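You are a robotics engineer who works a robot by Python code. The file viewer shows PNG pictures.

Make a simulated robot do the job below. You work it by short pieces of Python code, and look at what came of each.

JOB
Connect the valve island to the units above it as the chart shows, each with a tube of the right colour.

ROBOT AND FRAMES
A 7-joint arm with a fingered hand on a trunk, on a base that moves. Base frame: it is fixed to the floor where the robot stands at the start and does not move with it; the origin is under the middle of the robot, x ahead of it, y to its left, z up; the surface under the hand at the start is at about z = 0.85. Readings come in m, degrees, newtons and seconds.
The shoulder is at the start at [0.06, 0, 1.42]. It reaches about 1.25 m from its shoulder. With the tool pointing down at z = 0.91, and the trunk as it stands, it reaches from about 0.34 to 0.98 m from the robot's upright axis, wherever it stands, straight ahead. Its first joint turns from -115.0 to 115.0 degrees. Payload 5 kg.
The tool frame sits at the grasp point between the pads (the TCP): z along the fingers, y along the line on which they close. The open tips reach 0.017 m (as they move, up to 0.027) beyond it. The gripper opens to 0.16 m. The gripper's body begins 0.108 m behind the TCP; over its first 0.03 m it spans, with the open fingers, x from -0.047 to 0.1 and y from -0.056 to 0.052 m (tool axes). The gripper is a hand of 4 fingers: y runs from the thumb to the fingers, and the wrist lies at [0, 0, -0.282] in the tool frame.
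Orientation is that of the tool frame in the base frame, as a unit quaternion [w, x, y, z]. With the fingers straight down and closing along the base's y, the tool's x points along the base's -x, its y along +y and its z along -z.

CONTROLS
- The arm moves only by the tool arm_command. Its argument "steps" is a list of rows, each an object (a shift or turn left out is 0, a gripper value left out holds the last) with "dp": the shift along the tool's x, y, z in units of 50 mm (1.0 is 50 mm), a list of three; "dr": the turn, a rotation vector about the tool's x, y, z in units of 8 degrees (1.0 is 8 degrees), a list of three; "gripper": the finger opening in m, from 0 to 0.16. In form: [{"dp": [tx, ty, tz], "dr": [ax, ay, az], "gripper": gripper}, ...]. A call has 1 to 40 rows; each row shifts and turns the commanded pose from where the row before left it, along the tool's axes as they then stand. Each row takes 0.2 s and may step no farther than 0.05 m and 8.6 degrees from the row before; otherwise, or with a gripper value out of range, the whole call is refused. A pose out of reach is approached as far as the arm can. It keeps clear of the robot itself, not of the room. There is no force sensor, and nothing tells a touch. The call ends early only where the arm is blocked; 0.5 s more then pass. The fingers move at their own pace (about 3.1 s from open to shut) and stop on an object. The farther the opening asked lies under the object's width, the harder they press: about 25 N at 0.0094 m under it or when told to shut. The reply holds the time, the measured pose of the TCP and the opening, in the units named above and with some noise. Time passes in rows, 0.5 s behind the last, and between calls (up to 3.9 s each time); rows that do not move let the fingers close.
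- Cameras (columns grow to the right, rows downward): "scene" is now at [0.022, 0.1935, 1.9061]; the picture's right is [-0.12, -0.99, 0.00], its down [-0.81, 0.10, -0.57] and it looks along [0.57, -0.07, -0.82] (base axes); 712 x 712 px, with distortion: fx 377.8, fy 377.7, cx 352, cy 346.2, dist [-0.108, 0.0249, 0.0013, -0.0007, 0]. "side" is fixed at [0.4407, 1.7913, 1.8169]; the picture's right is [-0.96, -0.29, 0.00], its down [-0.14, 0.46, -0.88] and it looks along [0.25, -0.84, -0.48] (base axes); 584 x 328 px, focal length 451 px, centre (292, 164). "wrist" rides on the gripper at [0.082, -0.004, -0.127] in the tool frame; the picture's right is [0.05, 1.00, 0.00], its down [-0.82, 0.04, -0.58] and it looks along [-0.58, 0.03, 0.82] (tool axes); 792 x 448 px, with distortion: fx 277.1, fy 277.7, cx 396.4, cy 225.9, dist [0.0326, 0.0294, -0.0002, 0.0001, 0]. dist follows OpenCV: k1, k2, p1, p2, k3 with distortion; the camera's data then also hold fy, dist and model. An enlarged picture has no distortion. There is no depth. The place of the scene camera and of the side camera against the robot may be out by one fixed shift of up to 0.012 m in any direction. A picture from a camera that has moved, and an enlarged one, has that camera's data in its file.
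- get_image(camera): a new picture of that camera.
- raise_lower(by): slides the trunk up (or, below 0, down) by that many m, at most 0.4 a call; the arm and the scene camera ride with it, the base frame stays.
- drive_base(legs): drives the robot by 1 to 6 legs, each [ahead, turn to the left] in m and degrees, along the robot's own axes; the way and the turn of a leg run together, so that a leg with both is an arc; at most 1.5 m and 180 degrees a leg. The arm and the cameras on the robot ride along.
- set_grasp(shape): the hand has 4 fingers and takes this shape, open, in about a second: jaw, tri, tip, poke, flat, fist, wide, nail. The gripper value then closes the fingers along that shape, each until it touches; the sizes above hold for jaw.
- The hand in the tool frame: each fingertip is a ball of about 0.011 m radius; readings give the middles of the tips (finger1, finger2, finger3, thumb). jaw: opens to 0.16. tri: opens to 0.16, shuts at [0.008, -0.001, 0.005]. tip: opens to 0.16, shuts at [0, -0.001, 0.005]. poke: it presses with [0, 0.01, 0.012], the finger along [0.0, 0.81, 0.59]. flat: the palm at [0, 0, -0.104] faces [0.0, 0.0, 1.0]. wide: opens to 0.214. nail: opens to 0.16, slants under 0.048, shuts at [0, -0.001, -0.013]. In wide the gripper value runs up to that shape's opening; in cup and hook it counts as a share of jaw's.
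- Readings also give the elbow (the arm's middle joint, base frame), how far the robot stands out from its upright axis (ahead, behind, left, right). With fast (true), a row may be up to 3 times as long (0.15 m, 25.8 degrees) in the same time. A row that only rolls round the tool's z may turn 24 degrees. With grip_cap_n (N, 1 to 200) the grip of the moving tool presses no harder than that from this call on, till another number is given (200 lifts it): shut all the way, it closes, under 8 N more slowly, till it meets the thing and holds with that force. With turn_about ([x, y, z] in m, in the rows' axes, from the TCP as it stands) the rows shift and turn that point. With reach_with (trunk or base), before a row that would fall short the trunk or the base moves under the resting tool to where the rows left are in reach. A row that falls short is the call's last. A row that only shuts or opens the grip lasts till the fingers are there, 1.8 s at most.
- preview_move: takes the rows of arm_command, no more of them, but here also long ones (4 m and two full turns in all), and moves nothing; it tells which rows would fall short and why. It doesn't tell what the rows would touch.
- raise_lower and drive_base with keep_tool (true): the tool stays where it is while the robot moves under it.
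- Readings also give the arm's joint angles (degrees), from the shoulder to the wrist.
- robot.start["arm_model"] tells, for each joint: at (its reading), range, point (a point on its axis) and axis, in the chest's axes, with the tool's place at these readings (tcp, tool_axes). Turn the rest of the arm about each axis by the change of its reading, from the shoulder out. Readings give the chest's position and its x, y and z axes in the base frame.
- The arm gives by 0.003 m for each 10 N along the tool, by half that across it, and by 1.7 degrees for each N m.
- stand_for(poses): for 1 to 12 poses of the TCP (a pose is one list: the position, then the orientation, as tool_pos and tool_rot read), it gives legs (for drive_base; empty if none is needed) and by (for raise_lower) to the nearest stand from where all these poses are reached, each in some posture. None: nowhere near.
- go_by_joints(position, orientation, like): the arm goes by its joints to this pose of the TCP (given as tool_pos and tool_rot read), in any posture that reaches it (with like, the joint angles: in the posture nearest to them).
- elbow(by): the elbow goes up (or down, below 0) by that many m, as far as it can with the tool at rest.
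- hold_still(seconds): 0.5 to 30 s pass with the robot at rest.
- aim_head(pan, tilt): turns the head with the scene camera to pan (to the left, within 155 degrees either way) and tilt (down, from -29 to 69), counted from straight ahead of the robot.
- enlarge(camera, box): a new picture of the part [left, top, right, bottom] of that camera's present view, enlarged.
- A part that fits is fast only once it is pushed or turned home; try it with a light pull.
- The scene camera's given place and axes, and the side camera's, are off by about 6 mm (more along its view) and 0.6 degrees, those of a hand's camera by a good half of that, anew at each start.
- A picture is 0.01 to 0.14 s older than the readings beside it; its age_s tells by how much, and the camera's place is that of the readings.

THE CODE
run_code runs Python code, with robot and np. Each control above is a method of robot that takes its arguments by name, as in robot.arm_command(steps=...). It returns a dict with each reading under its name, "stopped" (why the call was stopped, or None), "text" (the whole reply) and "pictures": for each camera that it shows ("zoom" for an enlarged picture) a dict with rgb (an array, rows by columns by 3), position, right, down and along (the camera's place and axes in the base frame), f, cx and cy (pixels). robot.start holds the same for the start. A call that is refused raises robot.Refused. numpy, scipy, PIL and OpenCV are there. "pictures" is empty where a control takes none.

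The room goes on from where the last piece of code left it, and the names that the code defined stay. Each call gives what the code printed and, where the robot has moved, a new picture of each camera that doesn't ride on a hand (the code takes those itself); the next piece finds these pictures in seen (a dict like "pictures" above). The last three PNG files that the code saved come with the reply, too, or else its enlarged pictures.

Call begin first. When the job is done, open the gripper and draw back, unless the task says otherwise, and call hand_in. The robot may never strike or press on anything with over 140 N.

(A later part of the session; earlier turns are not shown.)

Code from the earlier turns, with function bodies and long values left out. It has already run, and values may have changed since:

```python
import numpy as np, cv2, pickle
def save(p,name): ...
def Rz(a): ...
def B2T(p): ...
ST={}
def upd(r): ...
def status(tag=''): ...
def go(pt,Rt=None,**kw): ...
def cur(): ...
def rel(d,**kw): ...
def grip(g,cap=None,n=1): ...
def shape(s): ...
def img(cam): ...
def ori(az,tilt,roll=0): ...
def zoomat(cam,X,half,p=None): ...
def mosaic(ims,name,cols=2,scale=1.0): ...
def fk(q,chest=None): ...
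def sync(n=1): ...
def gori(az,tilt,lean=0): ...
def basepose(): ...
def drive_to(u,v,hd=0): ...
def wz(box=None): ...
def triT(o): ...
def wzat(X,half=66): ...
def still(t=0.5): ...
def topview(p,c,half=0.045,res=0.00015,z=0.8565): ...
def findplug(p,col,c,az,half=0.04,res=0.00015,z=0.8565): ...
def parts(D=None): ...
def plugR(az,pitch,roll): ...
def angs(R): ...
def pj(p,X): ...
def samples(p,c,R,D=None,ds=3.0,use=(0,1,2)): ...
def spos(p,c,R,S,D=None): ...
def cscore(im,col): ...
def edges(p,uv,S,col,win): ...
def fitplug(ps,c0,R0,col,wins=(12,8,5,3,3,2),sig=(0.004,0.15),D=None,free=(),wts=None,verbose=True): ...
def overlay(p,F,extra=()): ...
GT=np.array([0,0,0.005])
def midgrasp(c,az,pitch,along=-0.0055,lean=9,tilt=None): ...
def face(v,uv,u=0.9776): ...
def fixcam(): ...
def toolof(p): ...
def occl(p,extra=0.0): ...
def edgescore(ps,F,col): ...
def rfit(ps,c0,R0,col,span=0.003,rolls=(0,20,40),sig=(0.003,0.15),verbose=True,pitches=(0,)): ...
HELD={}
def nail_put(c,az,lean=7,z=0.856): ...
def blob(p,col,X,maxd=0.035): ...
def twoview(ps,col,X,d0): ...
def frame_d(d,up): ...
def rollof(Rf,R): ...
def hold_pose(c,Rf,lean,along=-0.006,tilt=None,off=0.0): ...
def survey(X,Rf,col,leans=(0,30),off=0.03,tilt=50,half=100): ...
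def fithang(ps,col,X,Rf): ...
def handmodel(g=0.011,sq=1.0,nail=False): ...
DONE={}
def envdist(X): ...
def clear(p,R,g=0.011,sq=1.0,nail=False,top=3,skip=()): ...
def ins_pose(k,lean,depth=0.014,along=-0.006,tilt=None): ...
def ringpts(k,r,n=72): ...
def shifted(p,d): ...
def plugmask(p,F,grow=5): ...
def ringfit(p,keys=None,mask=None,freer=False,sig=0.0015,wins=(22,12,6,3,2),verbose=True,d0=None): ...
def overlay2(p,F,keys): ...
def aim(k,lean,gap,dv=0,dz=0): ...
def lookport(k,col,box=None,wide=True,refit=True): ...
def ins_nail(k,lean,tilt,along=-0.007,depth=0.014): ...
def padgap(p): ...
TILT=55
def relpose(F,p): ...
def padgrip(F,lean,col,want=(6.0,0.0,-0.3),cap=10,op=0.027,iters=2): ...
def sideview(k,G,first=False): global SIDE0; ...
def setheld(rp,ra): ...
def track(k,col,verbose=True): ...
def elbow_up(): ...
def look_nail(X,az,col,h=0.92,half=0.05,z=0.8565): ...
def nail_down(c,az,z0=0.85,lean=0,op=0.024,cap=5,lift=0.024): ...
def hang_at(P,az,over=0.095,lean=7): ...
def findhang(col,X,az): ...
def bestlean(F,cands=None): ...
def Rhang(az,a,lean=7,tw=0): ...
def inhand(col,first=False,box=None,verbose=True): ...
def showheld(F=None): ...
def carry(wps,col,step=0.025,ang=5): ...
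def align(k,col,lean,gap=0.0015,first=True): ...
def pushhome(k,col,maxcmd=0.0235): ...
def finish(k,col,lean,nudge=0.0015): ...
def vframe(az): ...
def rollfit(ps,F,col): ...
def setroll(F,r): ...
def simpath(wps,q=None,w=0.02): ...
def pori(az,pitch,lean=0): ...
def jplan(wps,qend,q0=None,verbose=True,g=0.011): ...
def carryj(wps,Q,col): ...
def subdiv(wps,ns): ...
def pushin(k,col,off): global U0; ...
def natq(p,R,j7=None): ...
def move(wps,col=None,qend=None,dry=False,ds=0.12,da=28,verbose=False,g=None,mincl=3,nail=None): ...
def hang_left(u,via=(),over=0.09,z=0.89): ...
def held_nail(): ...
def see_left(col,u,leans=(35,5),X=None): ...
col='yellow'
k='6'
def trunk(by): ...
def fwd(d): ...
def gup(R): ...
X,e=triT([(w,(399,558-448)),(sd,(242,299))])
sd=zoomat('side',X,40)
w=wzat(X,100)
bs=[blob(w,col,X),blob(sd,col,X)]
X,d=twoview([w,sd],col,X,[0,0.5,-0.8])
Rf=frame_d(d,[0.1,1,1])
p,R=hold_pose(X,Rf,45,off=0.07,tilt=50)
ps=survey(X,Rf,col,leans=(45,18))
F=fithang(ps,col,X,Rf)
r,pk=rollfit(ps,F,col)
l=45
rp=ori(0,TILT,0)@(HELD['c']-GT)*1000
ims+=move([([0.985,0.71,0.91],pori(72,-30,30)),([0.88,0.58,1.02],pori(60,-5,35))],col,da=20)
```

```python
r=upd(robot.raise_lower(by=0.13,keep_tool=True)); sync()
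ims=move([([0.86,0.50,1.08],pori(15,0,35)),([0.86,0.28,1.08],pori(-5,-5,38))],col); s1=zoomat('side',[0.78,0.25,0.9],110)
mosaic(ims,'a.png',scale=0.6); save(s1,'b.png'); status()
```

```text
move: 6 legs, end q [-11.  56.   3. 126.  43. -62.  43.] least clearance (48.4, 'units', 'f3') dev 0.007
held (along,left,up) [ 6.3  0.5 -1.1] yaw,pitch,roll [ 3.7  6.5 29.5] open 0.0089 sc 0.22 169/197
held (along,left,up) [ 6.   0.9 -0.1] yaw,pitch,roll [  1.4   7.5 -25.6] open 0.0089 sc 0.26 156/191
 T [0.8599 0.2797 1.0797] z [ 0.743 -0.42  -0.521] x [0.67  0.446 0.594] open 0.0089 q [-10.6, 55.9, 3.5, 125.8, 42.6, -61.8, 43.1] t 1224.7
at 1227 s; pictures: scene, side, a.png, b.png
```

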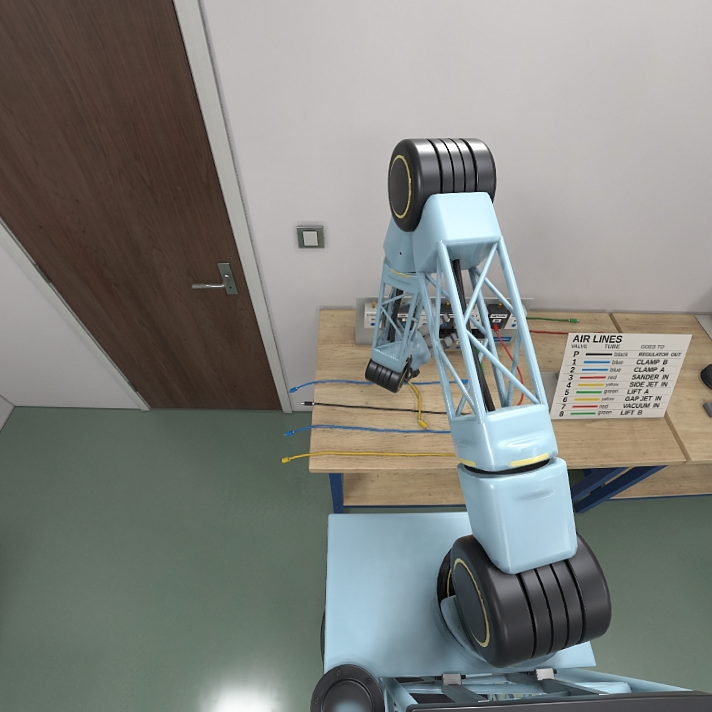

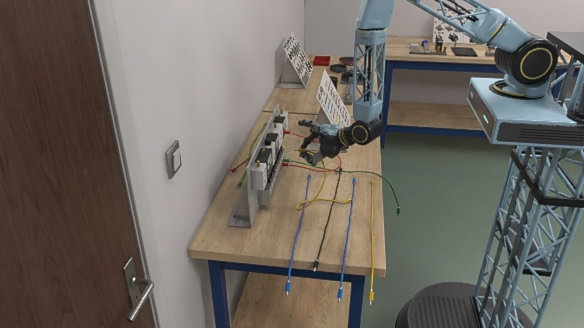

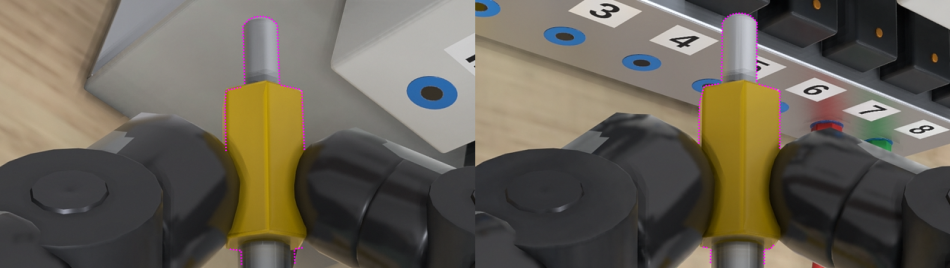

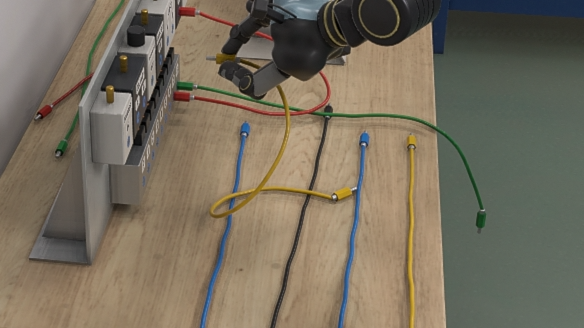

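```python
src='''
def pick_lean(k,rng):
    def sc(l): return min(c_[0] for c_ in clear(*aim(k,l,-0.014),top=8) if c_[2] not in('thn','f2n'))
    l=max(rng,key=lambda l:min(sc(l),12)); print('lean',l,clear(*aim(k,l,-0.014),top=4)); return l
def approach(k,col,lean,via=True):
    p,R=aim(k,lean,0.04)
    if via: move([(p+[-0.02,0.05,0.04],R)],col)
    go(p,R,step=0.015); still(); inhand(col); print('spare',ST['r']['fingertips'][0],ST['r']['fingertips'][2],clear(*aim(k,lean,-0.014),top=4))
    q,G,off=align(k,col,lean); status()
    ims=[overlay2(q,G,[k]),wz()]
    try:
        sd=sideview(k,G); ims.append(cv2.resize(overlay2(sd,G,[k]),None,fx=1.35,fy=1.35))
    except Exception as e: print('side',e)
    mosaic(ims,'a.png',cols=1); return off
'''
open('lib15.py','a').write(src); exec(src)
lean=pick_lean(k,range(36,52)); off=approach(k,col,lean)
```

```text
lean 42 [(3.7, 'island', 'thn'), (4.6, 'plug7', 'f2n'), (7.6, 'sol', 'f1'), (8.0, 'units', 'f1')]
move: 2 legs, end q [  4.  74.   4. 113.  30. -69.  40.] least clearance (53.9, 'top', 'thp') dev 0.002
held (along,left,up) [ 6.4  0.8 -0.7] yaw,pitch,roll [  1.6   6.1 -26. ] open 0.0089 sc 0.27 176/199
held (along,left,up) [ 6.6  0.5 -1.2] yaw,pitch,roll [ 2.5  6.1 29.6] open 0.0089 sc 0.24 153/175
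spare [0.0304, 0.0964, 0.0032] [-0.0301, 0.0946, 0.0054] [(3.6, 'island', 'thn'), (5.9, 'plug7', 'f2n'), (7.4, 'units', 'f1'), (9.6, 'sol', 'f1')]
held (along,left,up) [ 6.4  0.6 -0.9] yaw,pitch,roll [ 2.5  4.8 29.3] open 0.0089 sc 0.24 142/156
rings ['4', '5', '6'] shift mm [ 0.43  1.38 -0.1 ] n 209 inl 209 rms 0.49 
rings ['6'] shift mm [ 1.23  0.51 -1.04] n 67 inl 67 rms 0.55 
tip - port (u,v,z) mm [-5.84 -0.84 -0.63] az,pitch [-0.9 -1. ] t 1241.0
held (along,left,up) [ 6.5  0.5 -1.4] yaw,pitch,roll [ 2.8  4.2 29.6] open 0.0089 sc 0.26 137/155
rings ['4', '5', '6'] shift mm [ 0.22 -0.62 -0.93] n 203 inl 195 rms 0.53 
rings ['6'] shift mm [ 0.63 -1.29 -1.74] n 59 inl 59 rms 0.47 
tip - port (u,v,z) mm [-1.79 -1.25 -0.36] az,pitch [-1.  -1.5] t 1244.1
held (along,left,up) [ 6.6  0.6 -1.6] yaw,pitch,roll [ 2.8  3.8 29.5] open 0.0089 sc 0.25 137/154
rings ['4', '5', '6'] shift mm [0.13 0.07 0.57] n 203 inl 202 rms 0.51 
rings ['6'] shift mm [ 0.72 -0.64 -0.18] n 60 inl 60 rms 0.52 
tip - port (u,v,z) mm [-3.15 -0.11 -0.5 ] az,pitch [-1.4 -1.9] t 1247.1
held (along,left,up) [ 6.6  0.6 -1.7] yaw,pitch,roll [ 2.9  3.1 29.5] open 0.0089 sc 0.26 139/151
rings ['4', '5', '6'] shift mm [-0.48  0.35 -0.17] n 203 inl 203 rms 0.53 
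rings ['5', '6'] shift mm [-0.38  0.38 -0.2 ] n 80 inl 58 rms 0.39 
tip - port (u,v,z) mm [-2.05 -0.27  0.09] az,pitch [-1.7 -2.5] t 1250.0
 T [0.94   0.1066 0.8995] z [ 0.752 -0.466 -0.467] x [0.658 0.477 0.583] open 0.0089 q [6.9, 79.4, 1.9, 101.8, 26.0, -64.0, 39.8] t 1250.0
rings ['2', '3', '4', '5', '6', 'SAN', 'CA', 'CB', 'REG'] shift mm [-5.41  1.08  0.02] n 528 inl 341 rms 0.66
at 1252 s; pictures: scene, side, a.png
```

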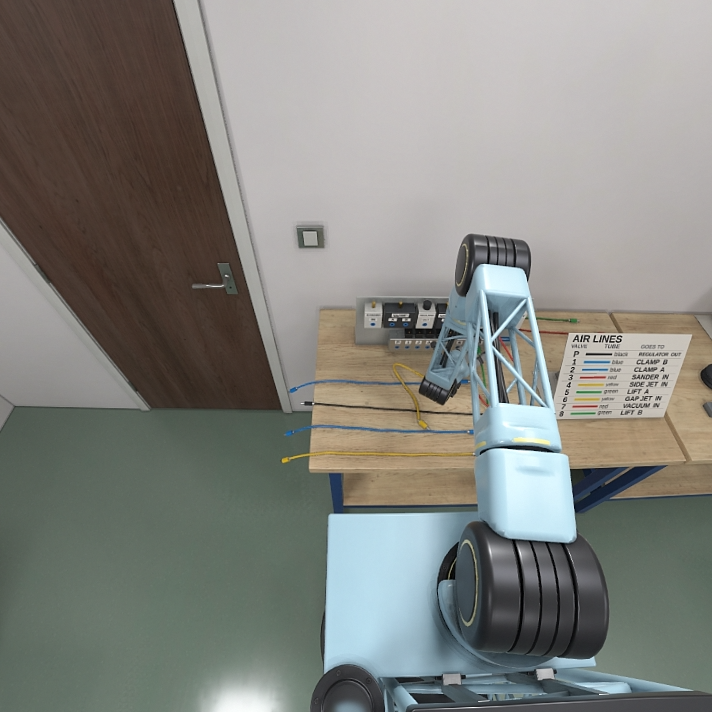

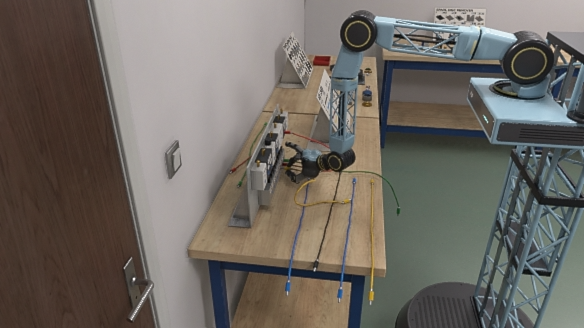

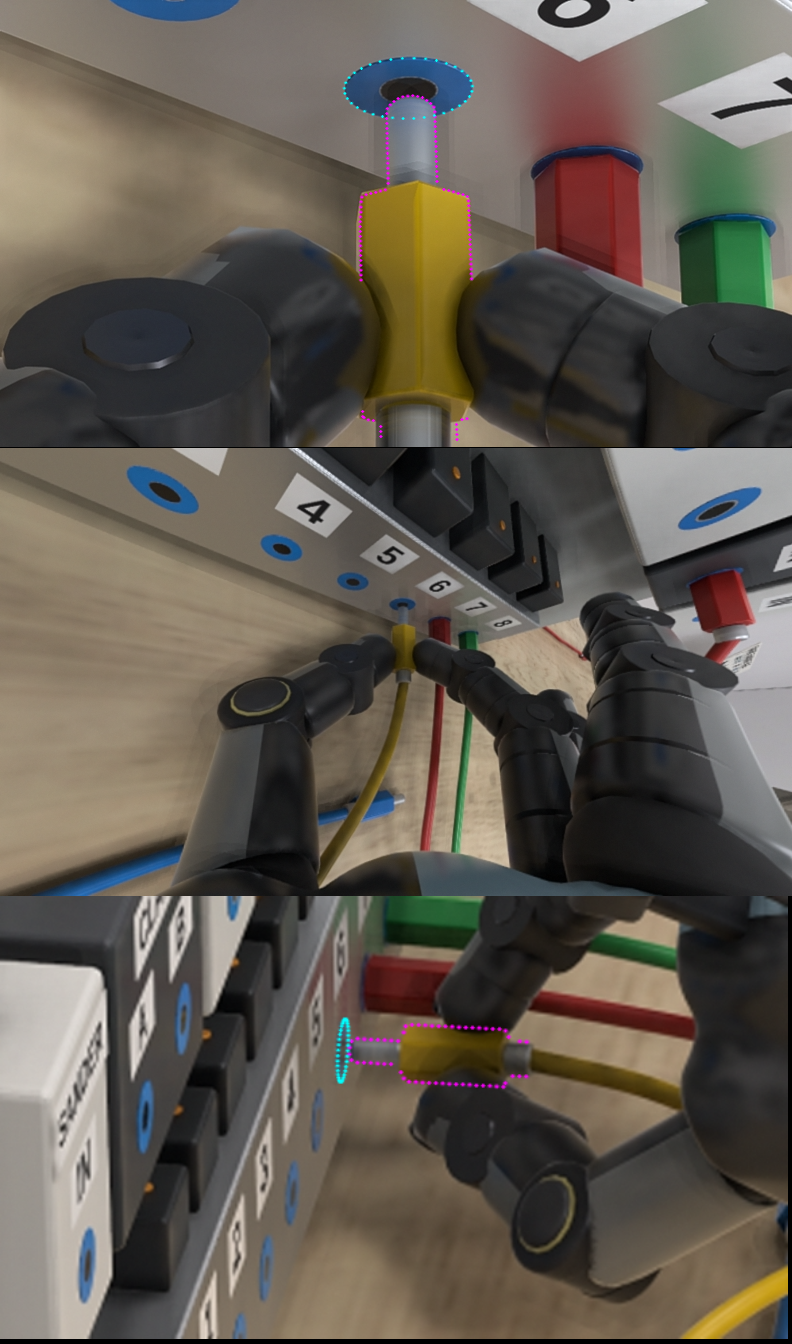

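```python
ims,o=pushin(k,col,off); mosaic(ims[-4:],'b.png',scale=0.6)
if o[0]>0.0135:
    a,b=finish(k,col,lean,nudge=0.0); mosaic([a,b] if b is not None else [a],'a.png',cols=1)
print(DONE)
```

```text
depth 2.7 tip v,z [-0.2  0.2] centre v,z [1.2 1.1] az,pitch [-2.8 -1.9] slip [-0.2  0.5  0.2] hand u -34.1 cmd u -32.3 sc 0.30 open 0.0089
depth 5.8 tip v,z [0.1 0.7] centre v,z [0.9 0.8] az,pitch [-1.5 -0.3] slip [-0.3  0.4  0.1] hand u -30.9 cmd u -27.8 sc 0.33 open 0.009
depth 7.4 tip v,z [0.3 0.8] centre v,z [1.1 0. ] az,pitch [-1.5  1.6] slip [-0.7  0.7  0.4] hand u -29.0 cmd u -24.8 sc 0.37 open 0.0093
depth 8.1 tip v,z [0.3 0.8] centre v,z [1.  0.1] az,pitch [-1.3  1.5] slip [-0.8  0.5  0.3] hand u -28.1 cmd u -22.8 sc 0.36 open 0.0094
depth 8.5 tip v,z [0.1 0.6] centre v,z [1.  0.1] az,pitch [-1.7  1.2] slip [-0.9  0.6  0.4] hand u -27.6 cmd u -20.8 sc 0.35 open 0.0099
depth 8.8 tip v,z [-0.5  0. ] centre v,z [1.4 0.9] az,pitch [-3.9 -1.9] slip [-1.3  1.1  0.9] hand u -26.9 cmd u -18.8 sc 0.36 open 0.01
depth 9.4 tip v,z [0.5 1.1] centre v,z [1.2 0.7] az,pitch [-1.2  0.8] slip [-1.4  0.9  0.7] hand u -26.2 cmd u -16.8 sc 0.35 open 0.0099
depth 11.2 tip v,z [-0.8  0. ] centre v,z [-0. -0.] az,pitch [-1.5  0.2] slip [-1.4  1.   0.9] hand u -24.4 cmd u -14.8 sc 0.36 open 0.0099
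depth 13.9 tip v,z [0.1 0.8] centre v,z [0.8 0.6] az,pitch [-1.2  0.5] slip [-1.4  0.7  0.6] hand u -21.7 cmd u -12.8 sc 0.38 open 0.0099
cmd depth 22.5
depth 13.9 tip v,z [0.2 0.8] centre v,z [0.5 0.2] az,pitch [-0.4  1.3] slip [-0.   0.5  0.1] hand u -23.1 cmd u -25.0 sc 0.35 open 0.0091
{'8': 'green', '7': 'red', 'VAC': 'red', '6': 'yellow'}
at 1269 s; pictures: scene, side, b.png, a.png
```

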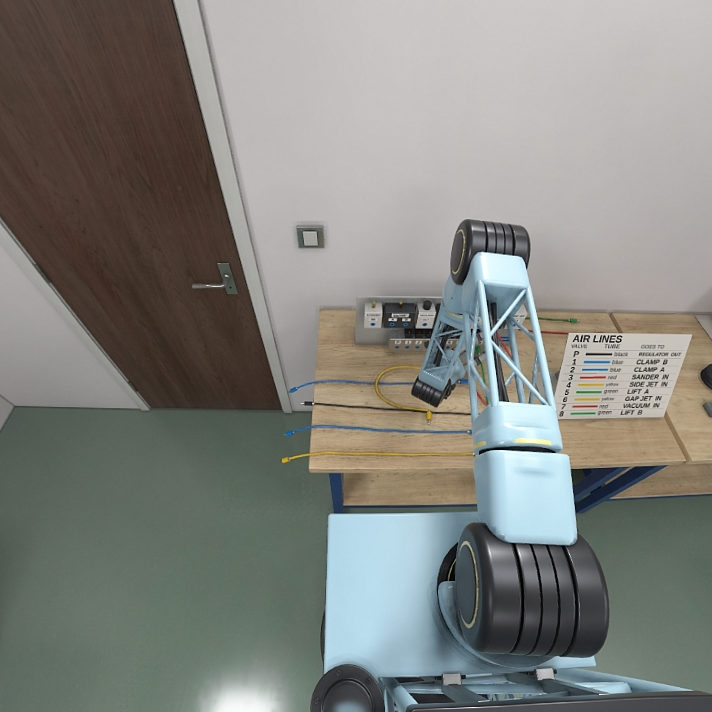

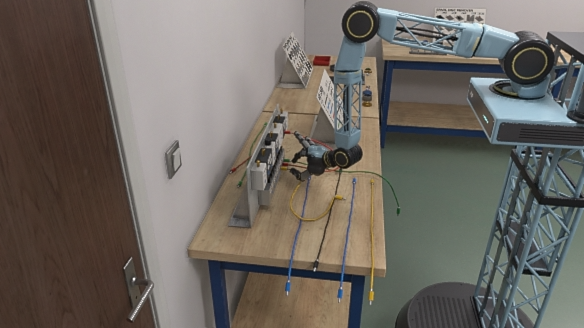

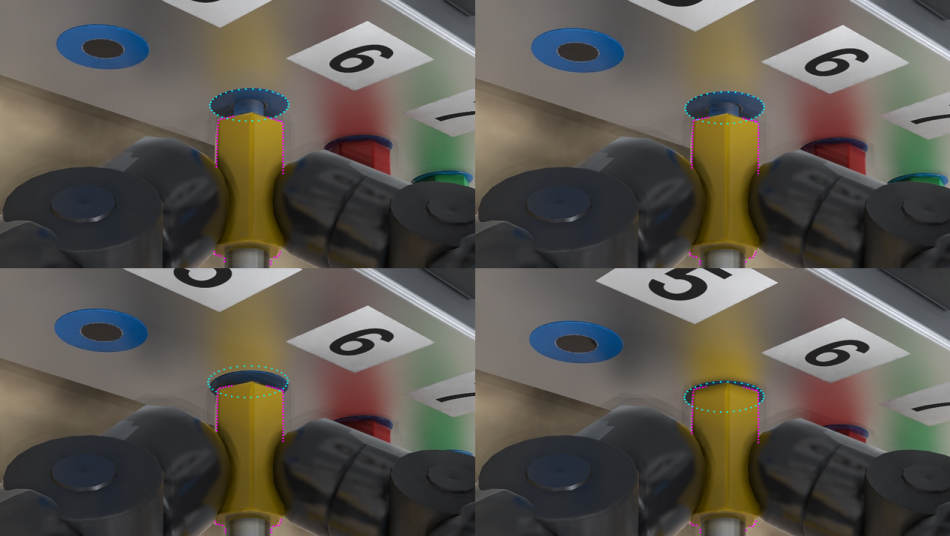

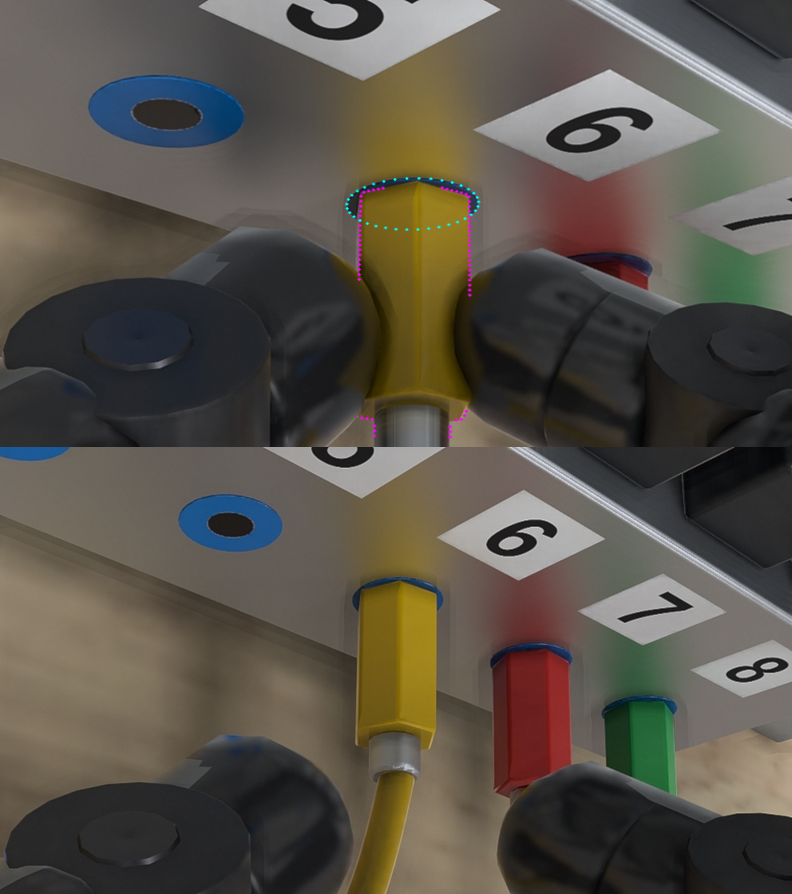

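```python
rel([-0.03,0.06,0.06],step=0.02)
move([([0.78,0.27,1.05],gori(20,25,15)),([0.75,0.30,1.0],gori(-30,0,0))]); shape('nail'); grip(0.16); still()
w=wz(); save(w,'a.png'); save(topview(w,[0.78,0.28],half=0.18,res=0.0004,z=0.855),'b.png'); status()
```

```text
move: 5 legs, end q [ -3.  51.  -2. 117.   6.  12. 116.] least clearance (78.2, 'units', 'f2n') dev 0.009
 T [0.7494 0.3003 1.0001] z [ 0.003  0.001 -1.   ] x [ 0.866 -0.499  0.002] open 0.1593 q [-3.8, 51.2, -2.8, 117.0, 11.0, 11.8, 111.4] t 1280.0
at 1280 s; pictures: scene, side, a.png, b.png
```

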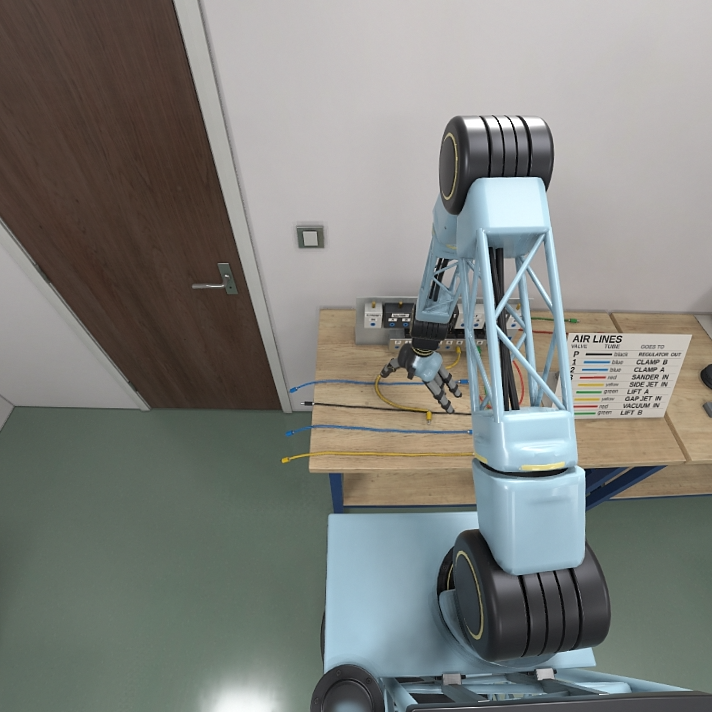

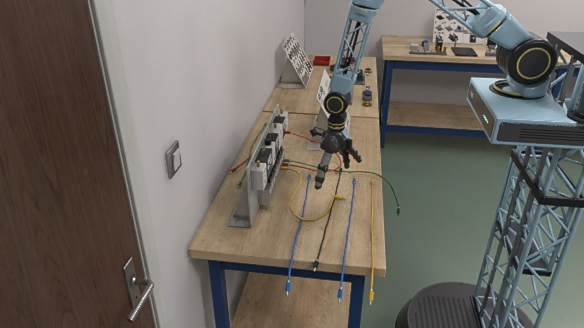

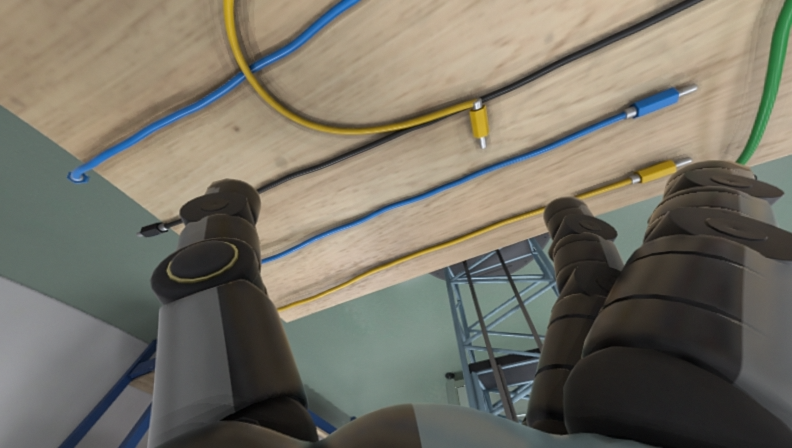

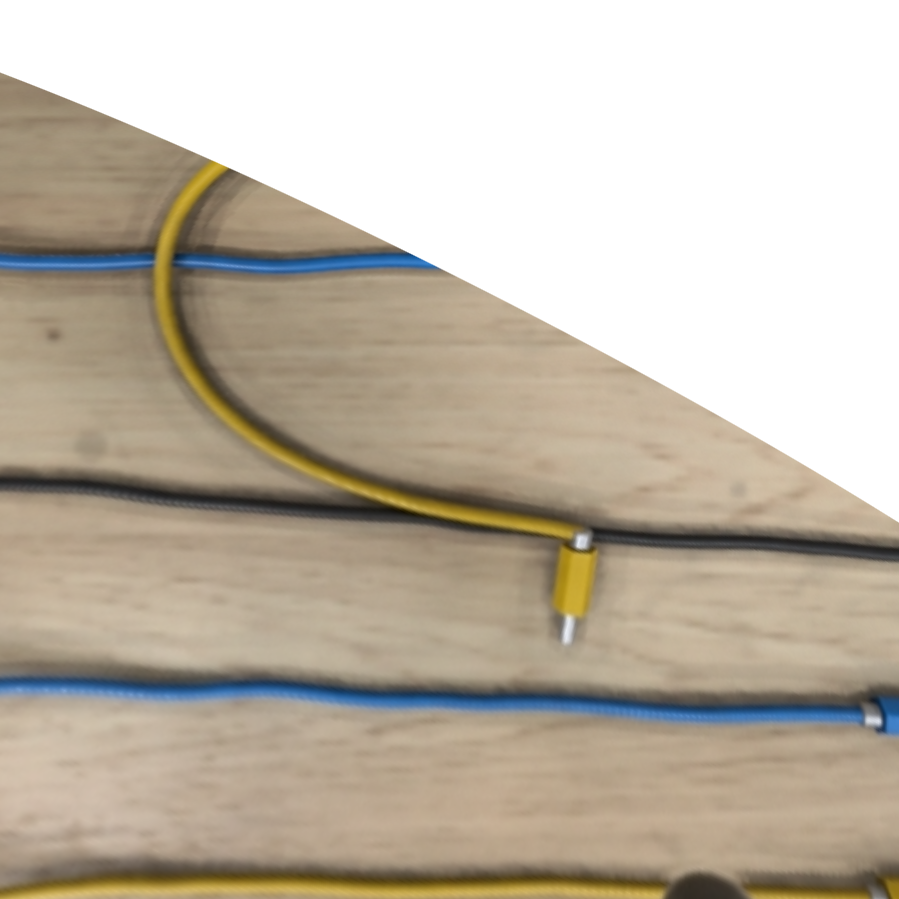

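```python
src='''
def hang_front(v,cage=False,az=172):
    u=0.445 if cage else 0.412; p=cur()[0]
    move([([p[0]-0.05,p[1],0.95],cur()[1]),([0.52,(p[1]+2*v)/3,0.96],gori((az+np.degrees(np.arctan2(cur()[1][1,0],cur()[1][0,0]))%360)/2,0,0)),([u,v,0.90],gori(az,0,0))],ds=0.09)
    a=wz(); go([u+0.025,v,0.79],None,step=0.012); grip(0.012); grip(0.04); rel([-0.01,0,0.13],step=0.015); still(1.0); return a,wz()
'''
open('lib15.py','a').write(src); exec(src)
fwd(-0.14)
move([([0.68,0.25,0.98],gori(70,0,0)),([0.728,0.23,0.95],gori(172,0,0))],g=0.16,da=35)
c,az,tv=look_nail([0.728,0.23],172,'yellow',z=0.858); save(tv,'b.png')
assert np.linalg.norm(c-[0.728,0.23])<0.008
a=nail_down(c+Rz(az)[:2,0]*0.003,az); save(a,'c.png'); assert held_nail()
b,c_=hang_front(0.11); mosaic([b,c_],'a.png',cols=1); status()
```

```text
move: 6 legs, end q [  6.  62.   2.  96.  -4.  22. -83.] least clearance (99,) dev 0.001
plug yellow [0.7282 0.2306] az 172.6 L,W 0.029 0.0153
nail hold: opening 0.0064 tips apart 29.6
move: 6 legs, end q [  25.   62.   -1.  131.   -4.  -13. -103.] least clearance (14.7, 'top', 'f3') dev 0.002
 T [0.4299 0.1083 0.9201] z [ 0.004  0.001 -1.   ] x [-0.99   0.142 -0.004] open 0.0369 q [23.7, 59.3, -1.6, 131.1, -8.2, -10.7, -98.2] t 1316.0
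at 1316 s; pictures: scene, side, b.png, c.png, a.png
```

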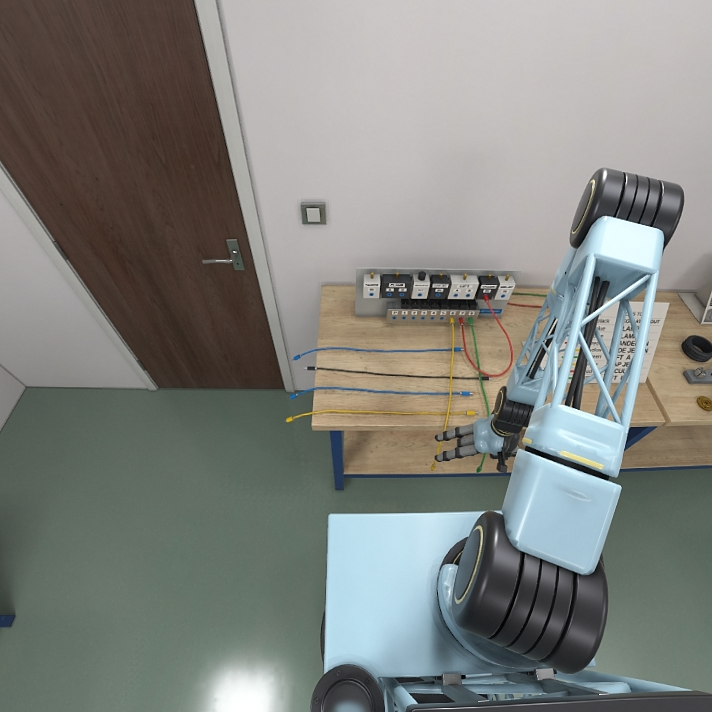

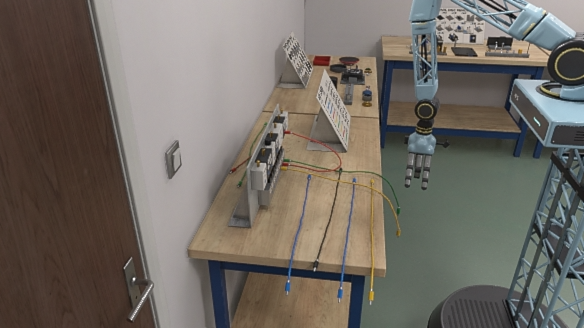

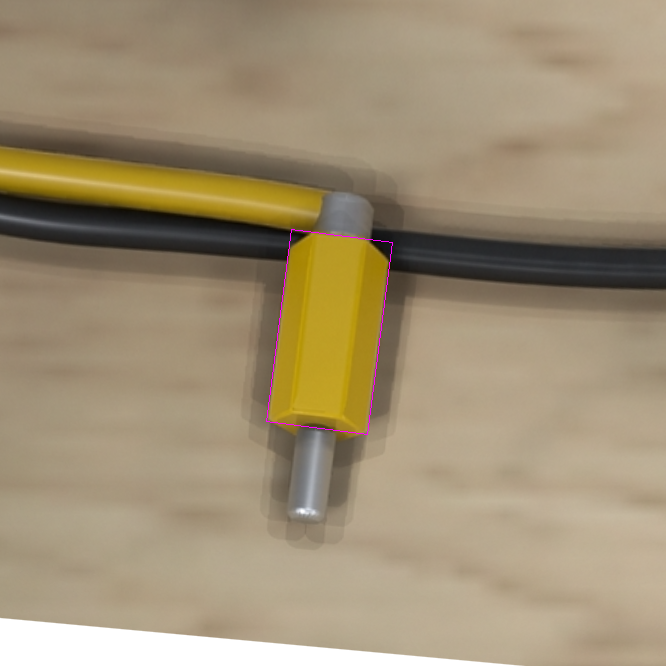

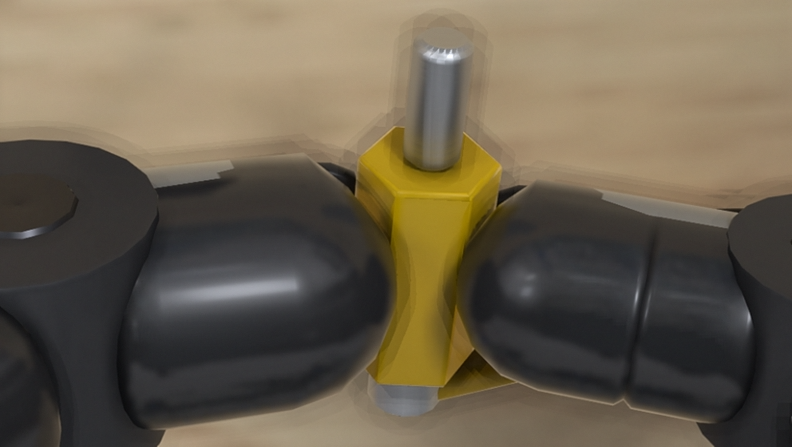

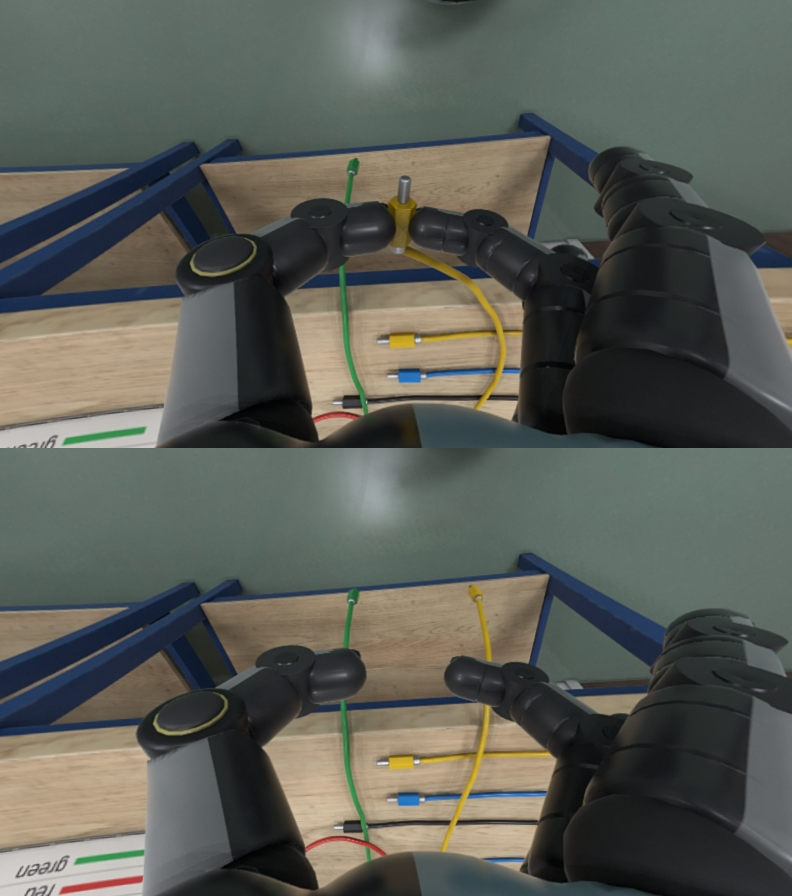

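```python
for t in (45,55):
    for l in (-20,-10,0,10,20,30,40,50): print(t,l,clear(*ins_pose('SIDE',l,tilt=t),top=4))
save(zoomat('side',[1.12,-0.1,0.86],60),'a.png'); s=zoomat('scene',[1.08,-0.25,0.86],80); save(s,'b.png')
```

```text
45 -20 [(5.0, 'units', 'thn'), (5.6, 'chart', 'palm'), (25.5, 'plugVAC', 'thm'), (47.4, 'brass', 'thm')]
45 -10 [(5.0, 'units', 'thn'), (19.8, 'plugVAC', 'thm'), (23.7, 'chart', 'f3p'), (49.8, 'brass', 'thm')]
45 0 [(5.0, 'units', 'thn'), (13.2, 'plugVAC', 'thm'), (26.9, 'chart', 'f3p'), (52.6, 'plate', 'thn')]
45 10 [(5.0, 'units', 'thn'), (7.2, 'plugVAC', 'thm'), (31.6, 'chart', 'f3p'), (52.6, 'plate', 'thn')]
45 20 [(3.4, 'plugVAC', 'thm'), (5.0, 'units', 'thn'), (36.0, 'chart', 'f3p'), (47.7, 'plate', 'f1')]
45 30 [(2.7, 'plugVAC', 'thm'), (5.0, 'units', 'thn'), (41.8, 'plate', 'f1'), (41.9, 'brass', 'f1p')]
45 40 [(5.1, 'units', 'f2n'), (5.2, 'plugVAC', 'thm'), (32.4, 'brass', 'f1p'), (36.8, 'plate', 'f1')]
45 50 [(5.1, 'units', 'f2n'), (10.3, 'plugVAC', 'thm'), (25.5, 'brass', 'f1'), (35.7, 'plate', 'f1')]
55 -20 [(3.9, 'units', 'thn'), (8.9, 'chart', 'palm'), (23.9, 'plugVAC', 'thm'), (50.0, 'brass', 'th')]
55 -10 [(3.9, 'units', 'thn'), (18.6, 'plugVAC', 'thm'), (23.0, 'chart', 'f3p'), (51.5, 'plate', 'thn')]
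55 0 [(3.9, 'units', 'thn'), (12.9, 'plugVAC', 'thm'), (24.5, 'chart', 'f3p'), (51.5, 'plate', 'thn')]
55 10 [(3.9, 'units', 'thn'), (8.5, 'plugVAC', 'thm'), (27.7, 'chart', 'f3p'), (51.5, 'plate', 'thn')]
55 20 [(3.9, 'units', 'thn'), (6.4, 'plugVAC', 'thm'), (32.4, 'chart', 'f3p'), (50.3, 'plate', 'f1')]
55 30 [(3.9, 'units', 'thn'), (7.0, 'plugVAC', 'thm'), (37.3, 'chart', 'f3p'), (44.7, 'plate', 'f1')]
55 40 [(4.0, 'units', 'thn'), (10.3, 'plugVAC', 'thm'), (37.9, 'brass', 'f1p'), (40.3, 'plate', 'f1')]
55 50 [(4.0, 'units', 'f2n'), (15.5, 'plugVAC', 'thm'), (29.1, 'brass', 'f1'), (40.1, 'plate', 'f1')]
at 1316 s; pictures: a.png, b.png
```

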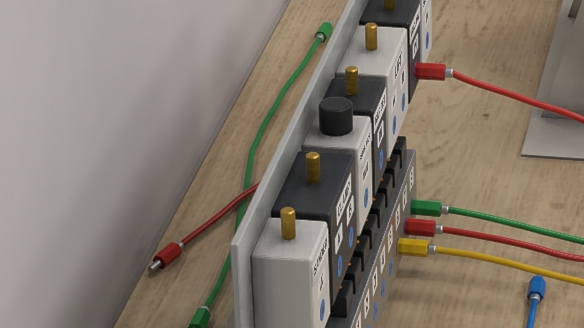

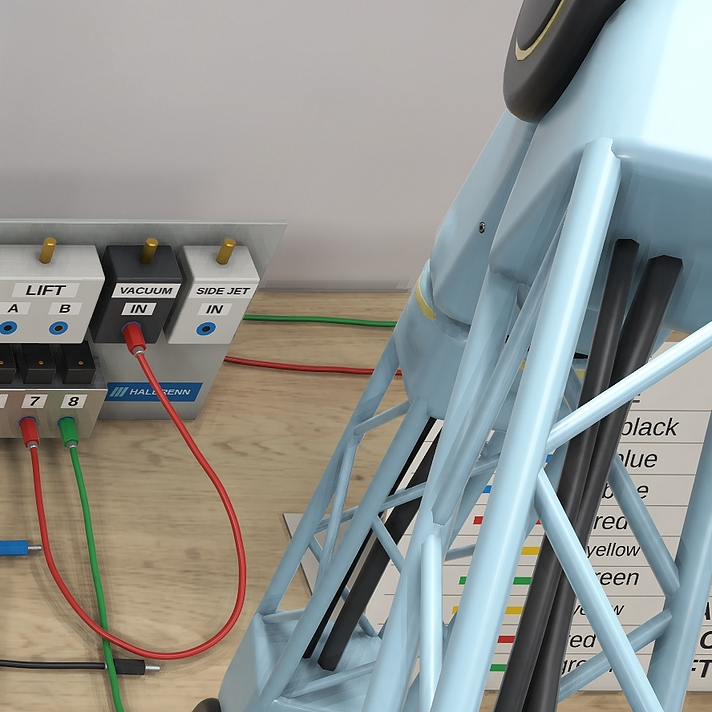

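```python
move([([0.50,0.20,1.10],gori(130,0,0)),([0.62,0.28,1.28],gori(20,25,0))],g=0.04,ds=0.2,da=40); shape('tip'); grip(0.05); status()
drive_to(0.0,-0.33,0); fwd(0.17); print(basepose()); status()
move([([1.02,-0.36,1.25],gori(0,25,0)),([1.09,-0.38,1.0],gori(0,20,0))],g=0.05,ds=0.15); grip(0.12); still(); status(); print(B2T(ST['r']['elbow']))
w=wz(); save(w,'a.png'); save(topview(w,[1.06,-0.36],half=0.2,res=0.0005,z=0.855),'b.png')
```

```text
move: 5 legs, end q [ 16.  17.  11. 133.  43.  10.  23.] least clearance (99,) dev 0.005
 T [0.6207 0.2805 1.2795] z [ 0.398  0.142 -0.906] x [0.852 0.309 0.422] open 0.0505 q [15.8, 16.8, 11.2, 133.2, 44.9, 10.3, 21.5] t 1329.2
(array([-0.0054, -0.3326,  1.4446]), np.float64(-0.3460672461918703))
(array([ 0.1636, -0.3326,  1.444 ]), np.float64(-0.2771899685121792))
 T [ 0.7872 -0.3398  1.2814] z [ 0.4    0.141 -0.905] x [0.854 0.302 0.424] open 0.05 q [15.8, 16.8, 11.1, 133.2, 44.8, 10.4, 21.6] t 1344.3
move: 4 legs, end q [ 3. 65. -0. 80.  5. 15. 82.] least clearance (63.6, 'wall', 'cam') dev 0.004
 T [ 1.0891 -0.3803  1.0013] z [ 0.342 -0.001 -0.94 ] x [0.94  0.004 0.342] open 0.1188 q [2.7, 64.9, -0.8, 80.0, 6.4, 15.2, 80.8] t 1355.7
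[ 0.6936 -0.3559  1.6147]
at 1356 s; pictures: scene, side, a.png, b.png
```

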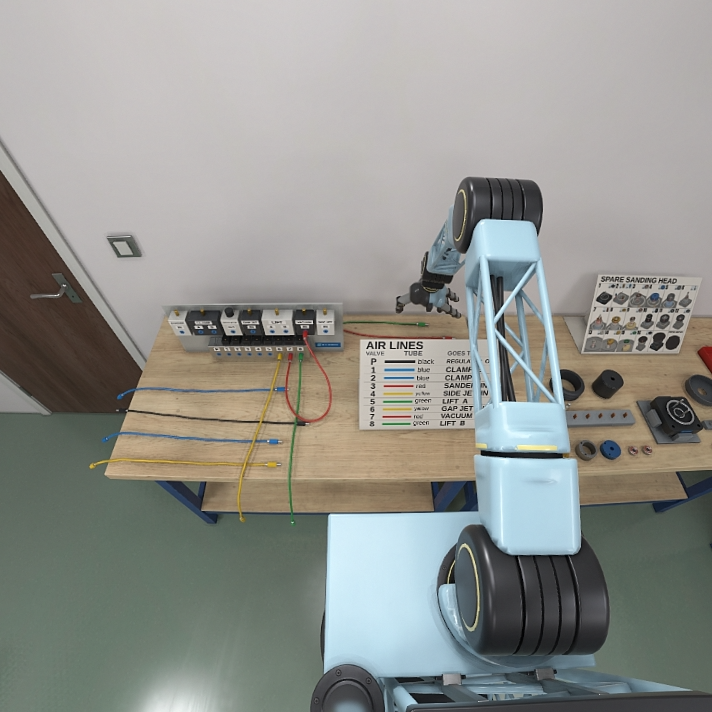

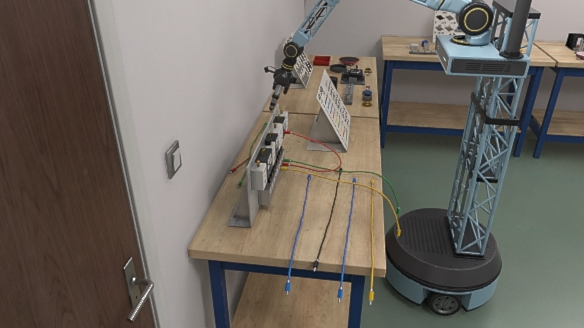

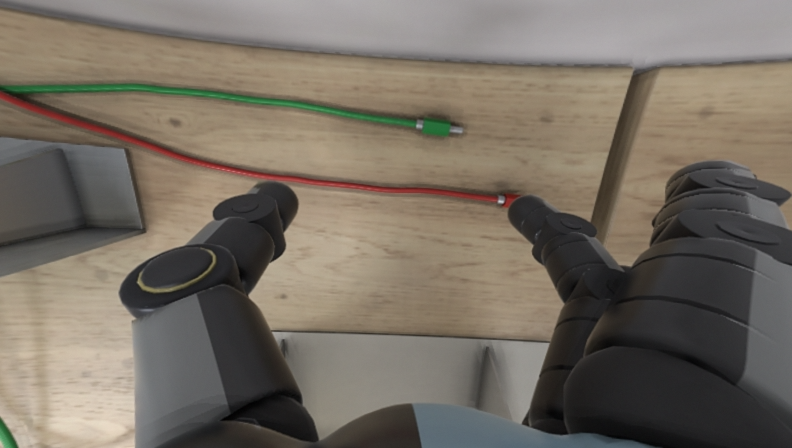

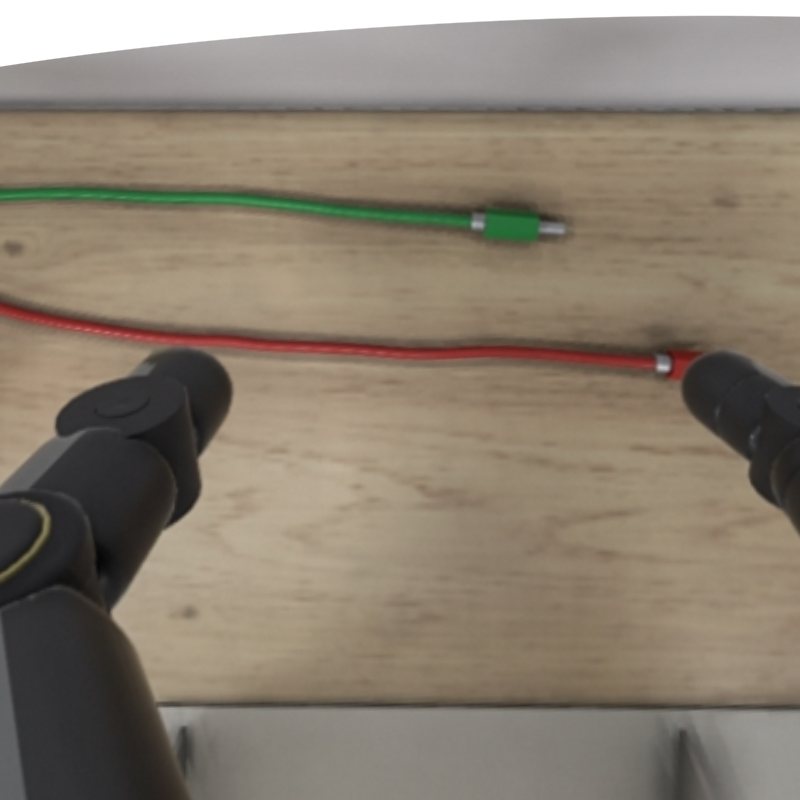

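```python
def armclear(p,R):
    q=natq(np.array(p),R); pts=fk(q)[2]; X=np.array([pts[3]+(pts[5]-pts[3])*t for t in np.linspace(0,1,12)]); d=envdist(X)
    return q.round(0),sorted((round(float(v.min()-0.06)*1000),k_) for k_,v in d.items())[:2]
for p,R in (([1.035,-0.50,0.8735],gori(0,8,1)),([1.166,-0.41,0.8715],gori(0,35,1)),([1.112,-0.41,0.8715],gori(0,25,1)),([1.098,-0.41,0.85],gori(-90,0,0))):
    print(armclear(p,R),clear(p,R,0.008,0.0))
grip(0.008,cap=5,n=2)
go([1.096,-0.497,0.92],gori(0,8,1),step=0.02); go([1.096,-0.497,0.8735],None,step=0.008,soft=True); go([1.036,-0.495,0.8735],None,step=0.006,soft=True); a=wz([246,120,546,290]); rel([0.006,0,0.004],step=0.004,soft=True); rel([0,0,0.05],step=0.015)
go([1.15,-0.408,0.92],gori(0,35,1),step=0.02); go([1.163,-0.408,0.89],None,step=0.008); go([1.163,-0.408,0.8715],None,step=0.005,soft=True); go([1.108,-0.406,0.872],gori(0,27,1),step=0.006,soft=True); b=wz([246,120,546,290]); rel([0.006,0,0.004],step=0.004,soft=True); rel([0,0,0.05],step=0.015)
go([1.08,-0.42,1.0],gori(0,15,0),grip=0.12); still(); w=wz(); mosaic([a,b],'a.png',scale=0.6); save(topview(w,[1.06,-0.40],half=0.2,res=0.0005,z=0.855),'b.png')
```

```text
(array([12., 77., -0., 69.,  2., 26., 76.]), [(72, 'chart'), (152, 'wall')]) [(1.9, 'top', 'thn'), (41.9, 'apron', 'thn'), (80.8, 'chart', 'wrist')]
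(array([ 8., 82.,  4., 65.,  2., -2., 79.]), [(49, 'chart'), (144, 'wall')]) [(1.7, 'top', 'thn'), (14.2, 'wall', 'f1'), (41.8, 'apron', 'thn')]
(array([ 6., 79.,  1., 70.,  4.,  6., 80.]), [(57, 'chart'), (155, 'wall')]) [(0.5, 'top', 'thn'), (40.5, 'apron', 'thn'), (54.9, 'wall', 'cam')]
(array([ -1.,  91., -16.,  40.,  21.,  51., 167.]), [(50, 'wall'), (92, 'chart')]) [(-21.0, 'top', 'f2n'), (19.0, 'apron', 'f2n'), (35.2, 'wall', 'thp')]
at 1382 s; pictures: scene, side, a.png, b.png
```

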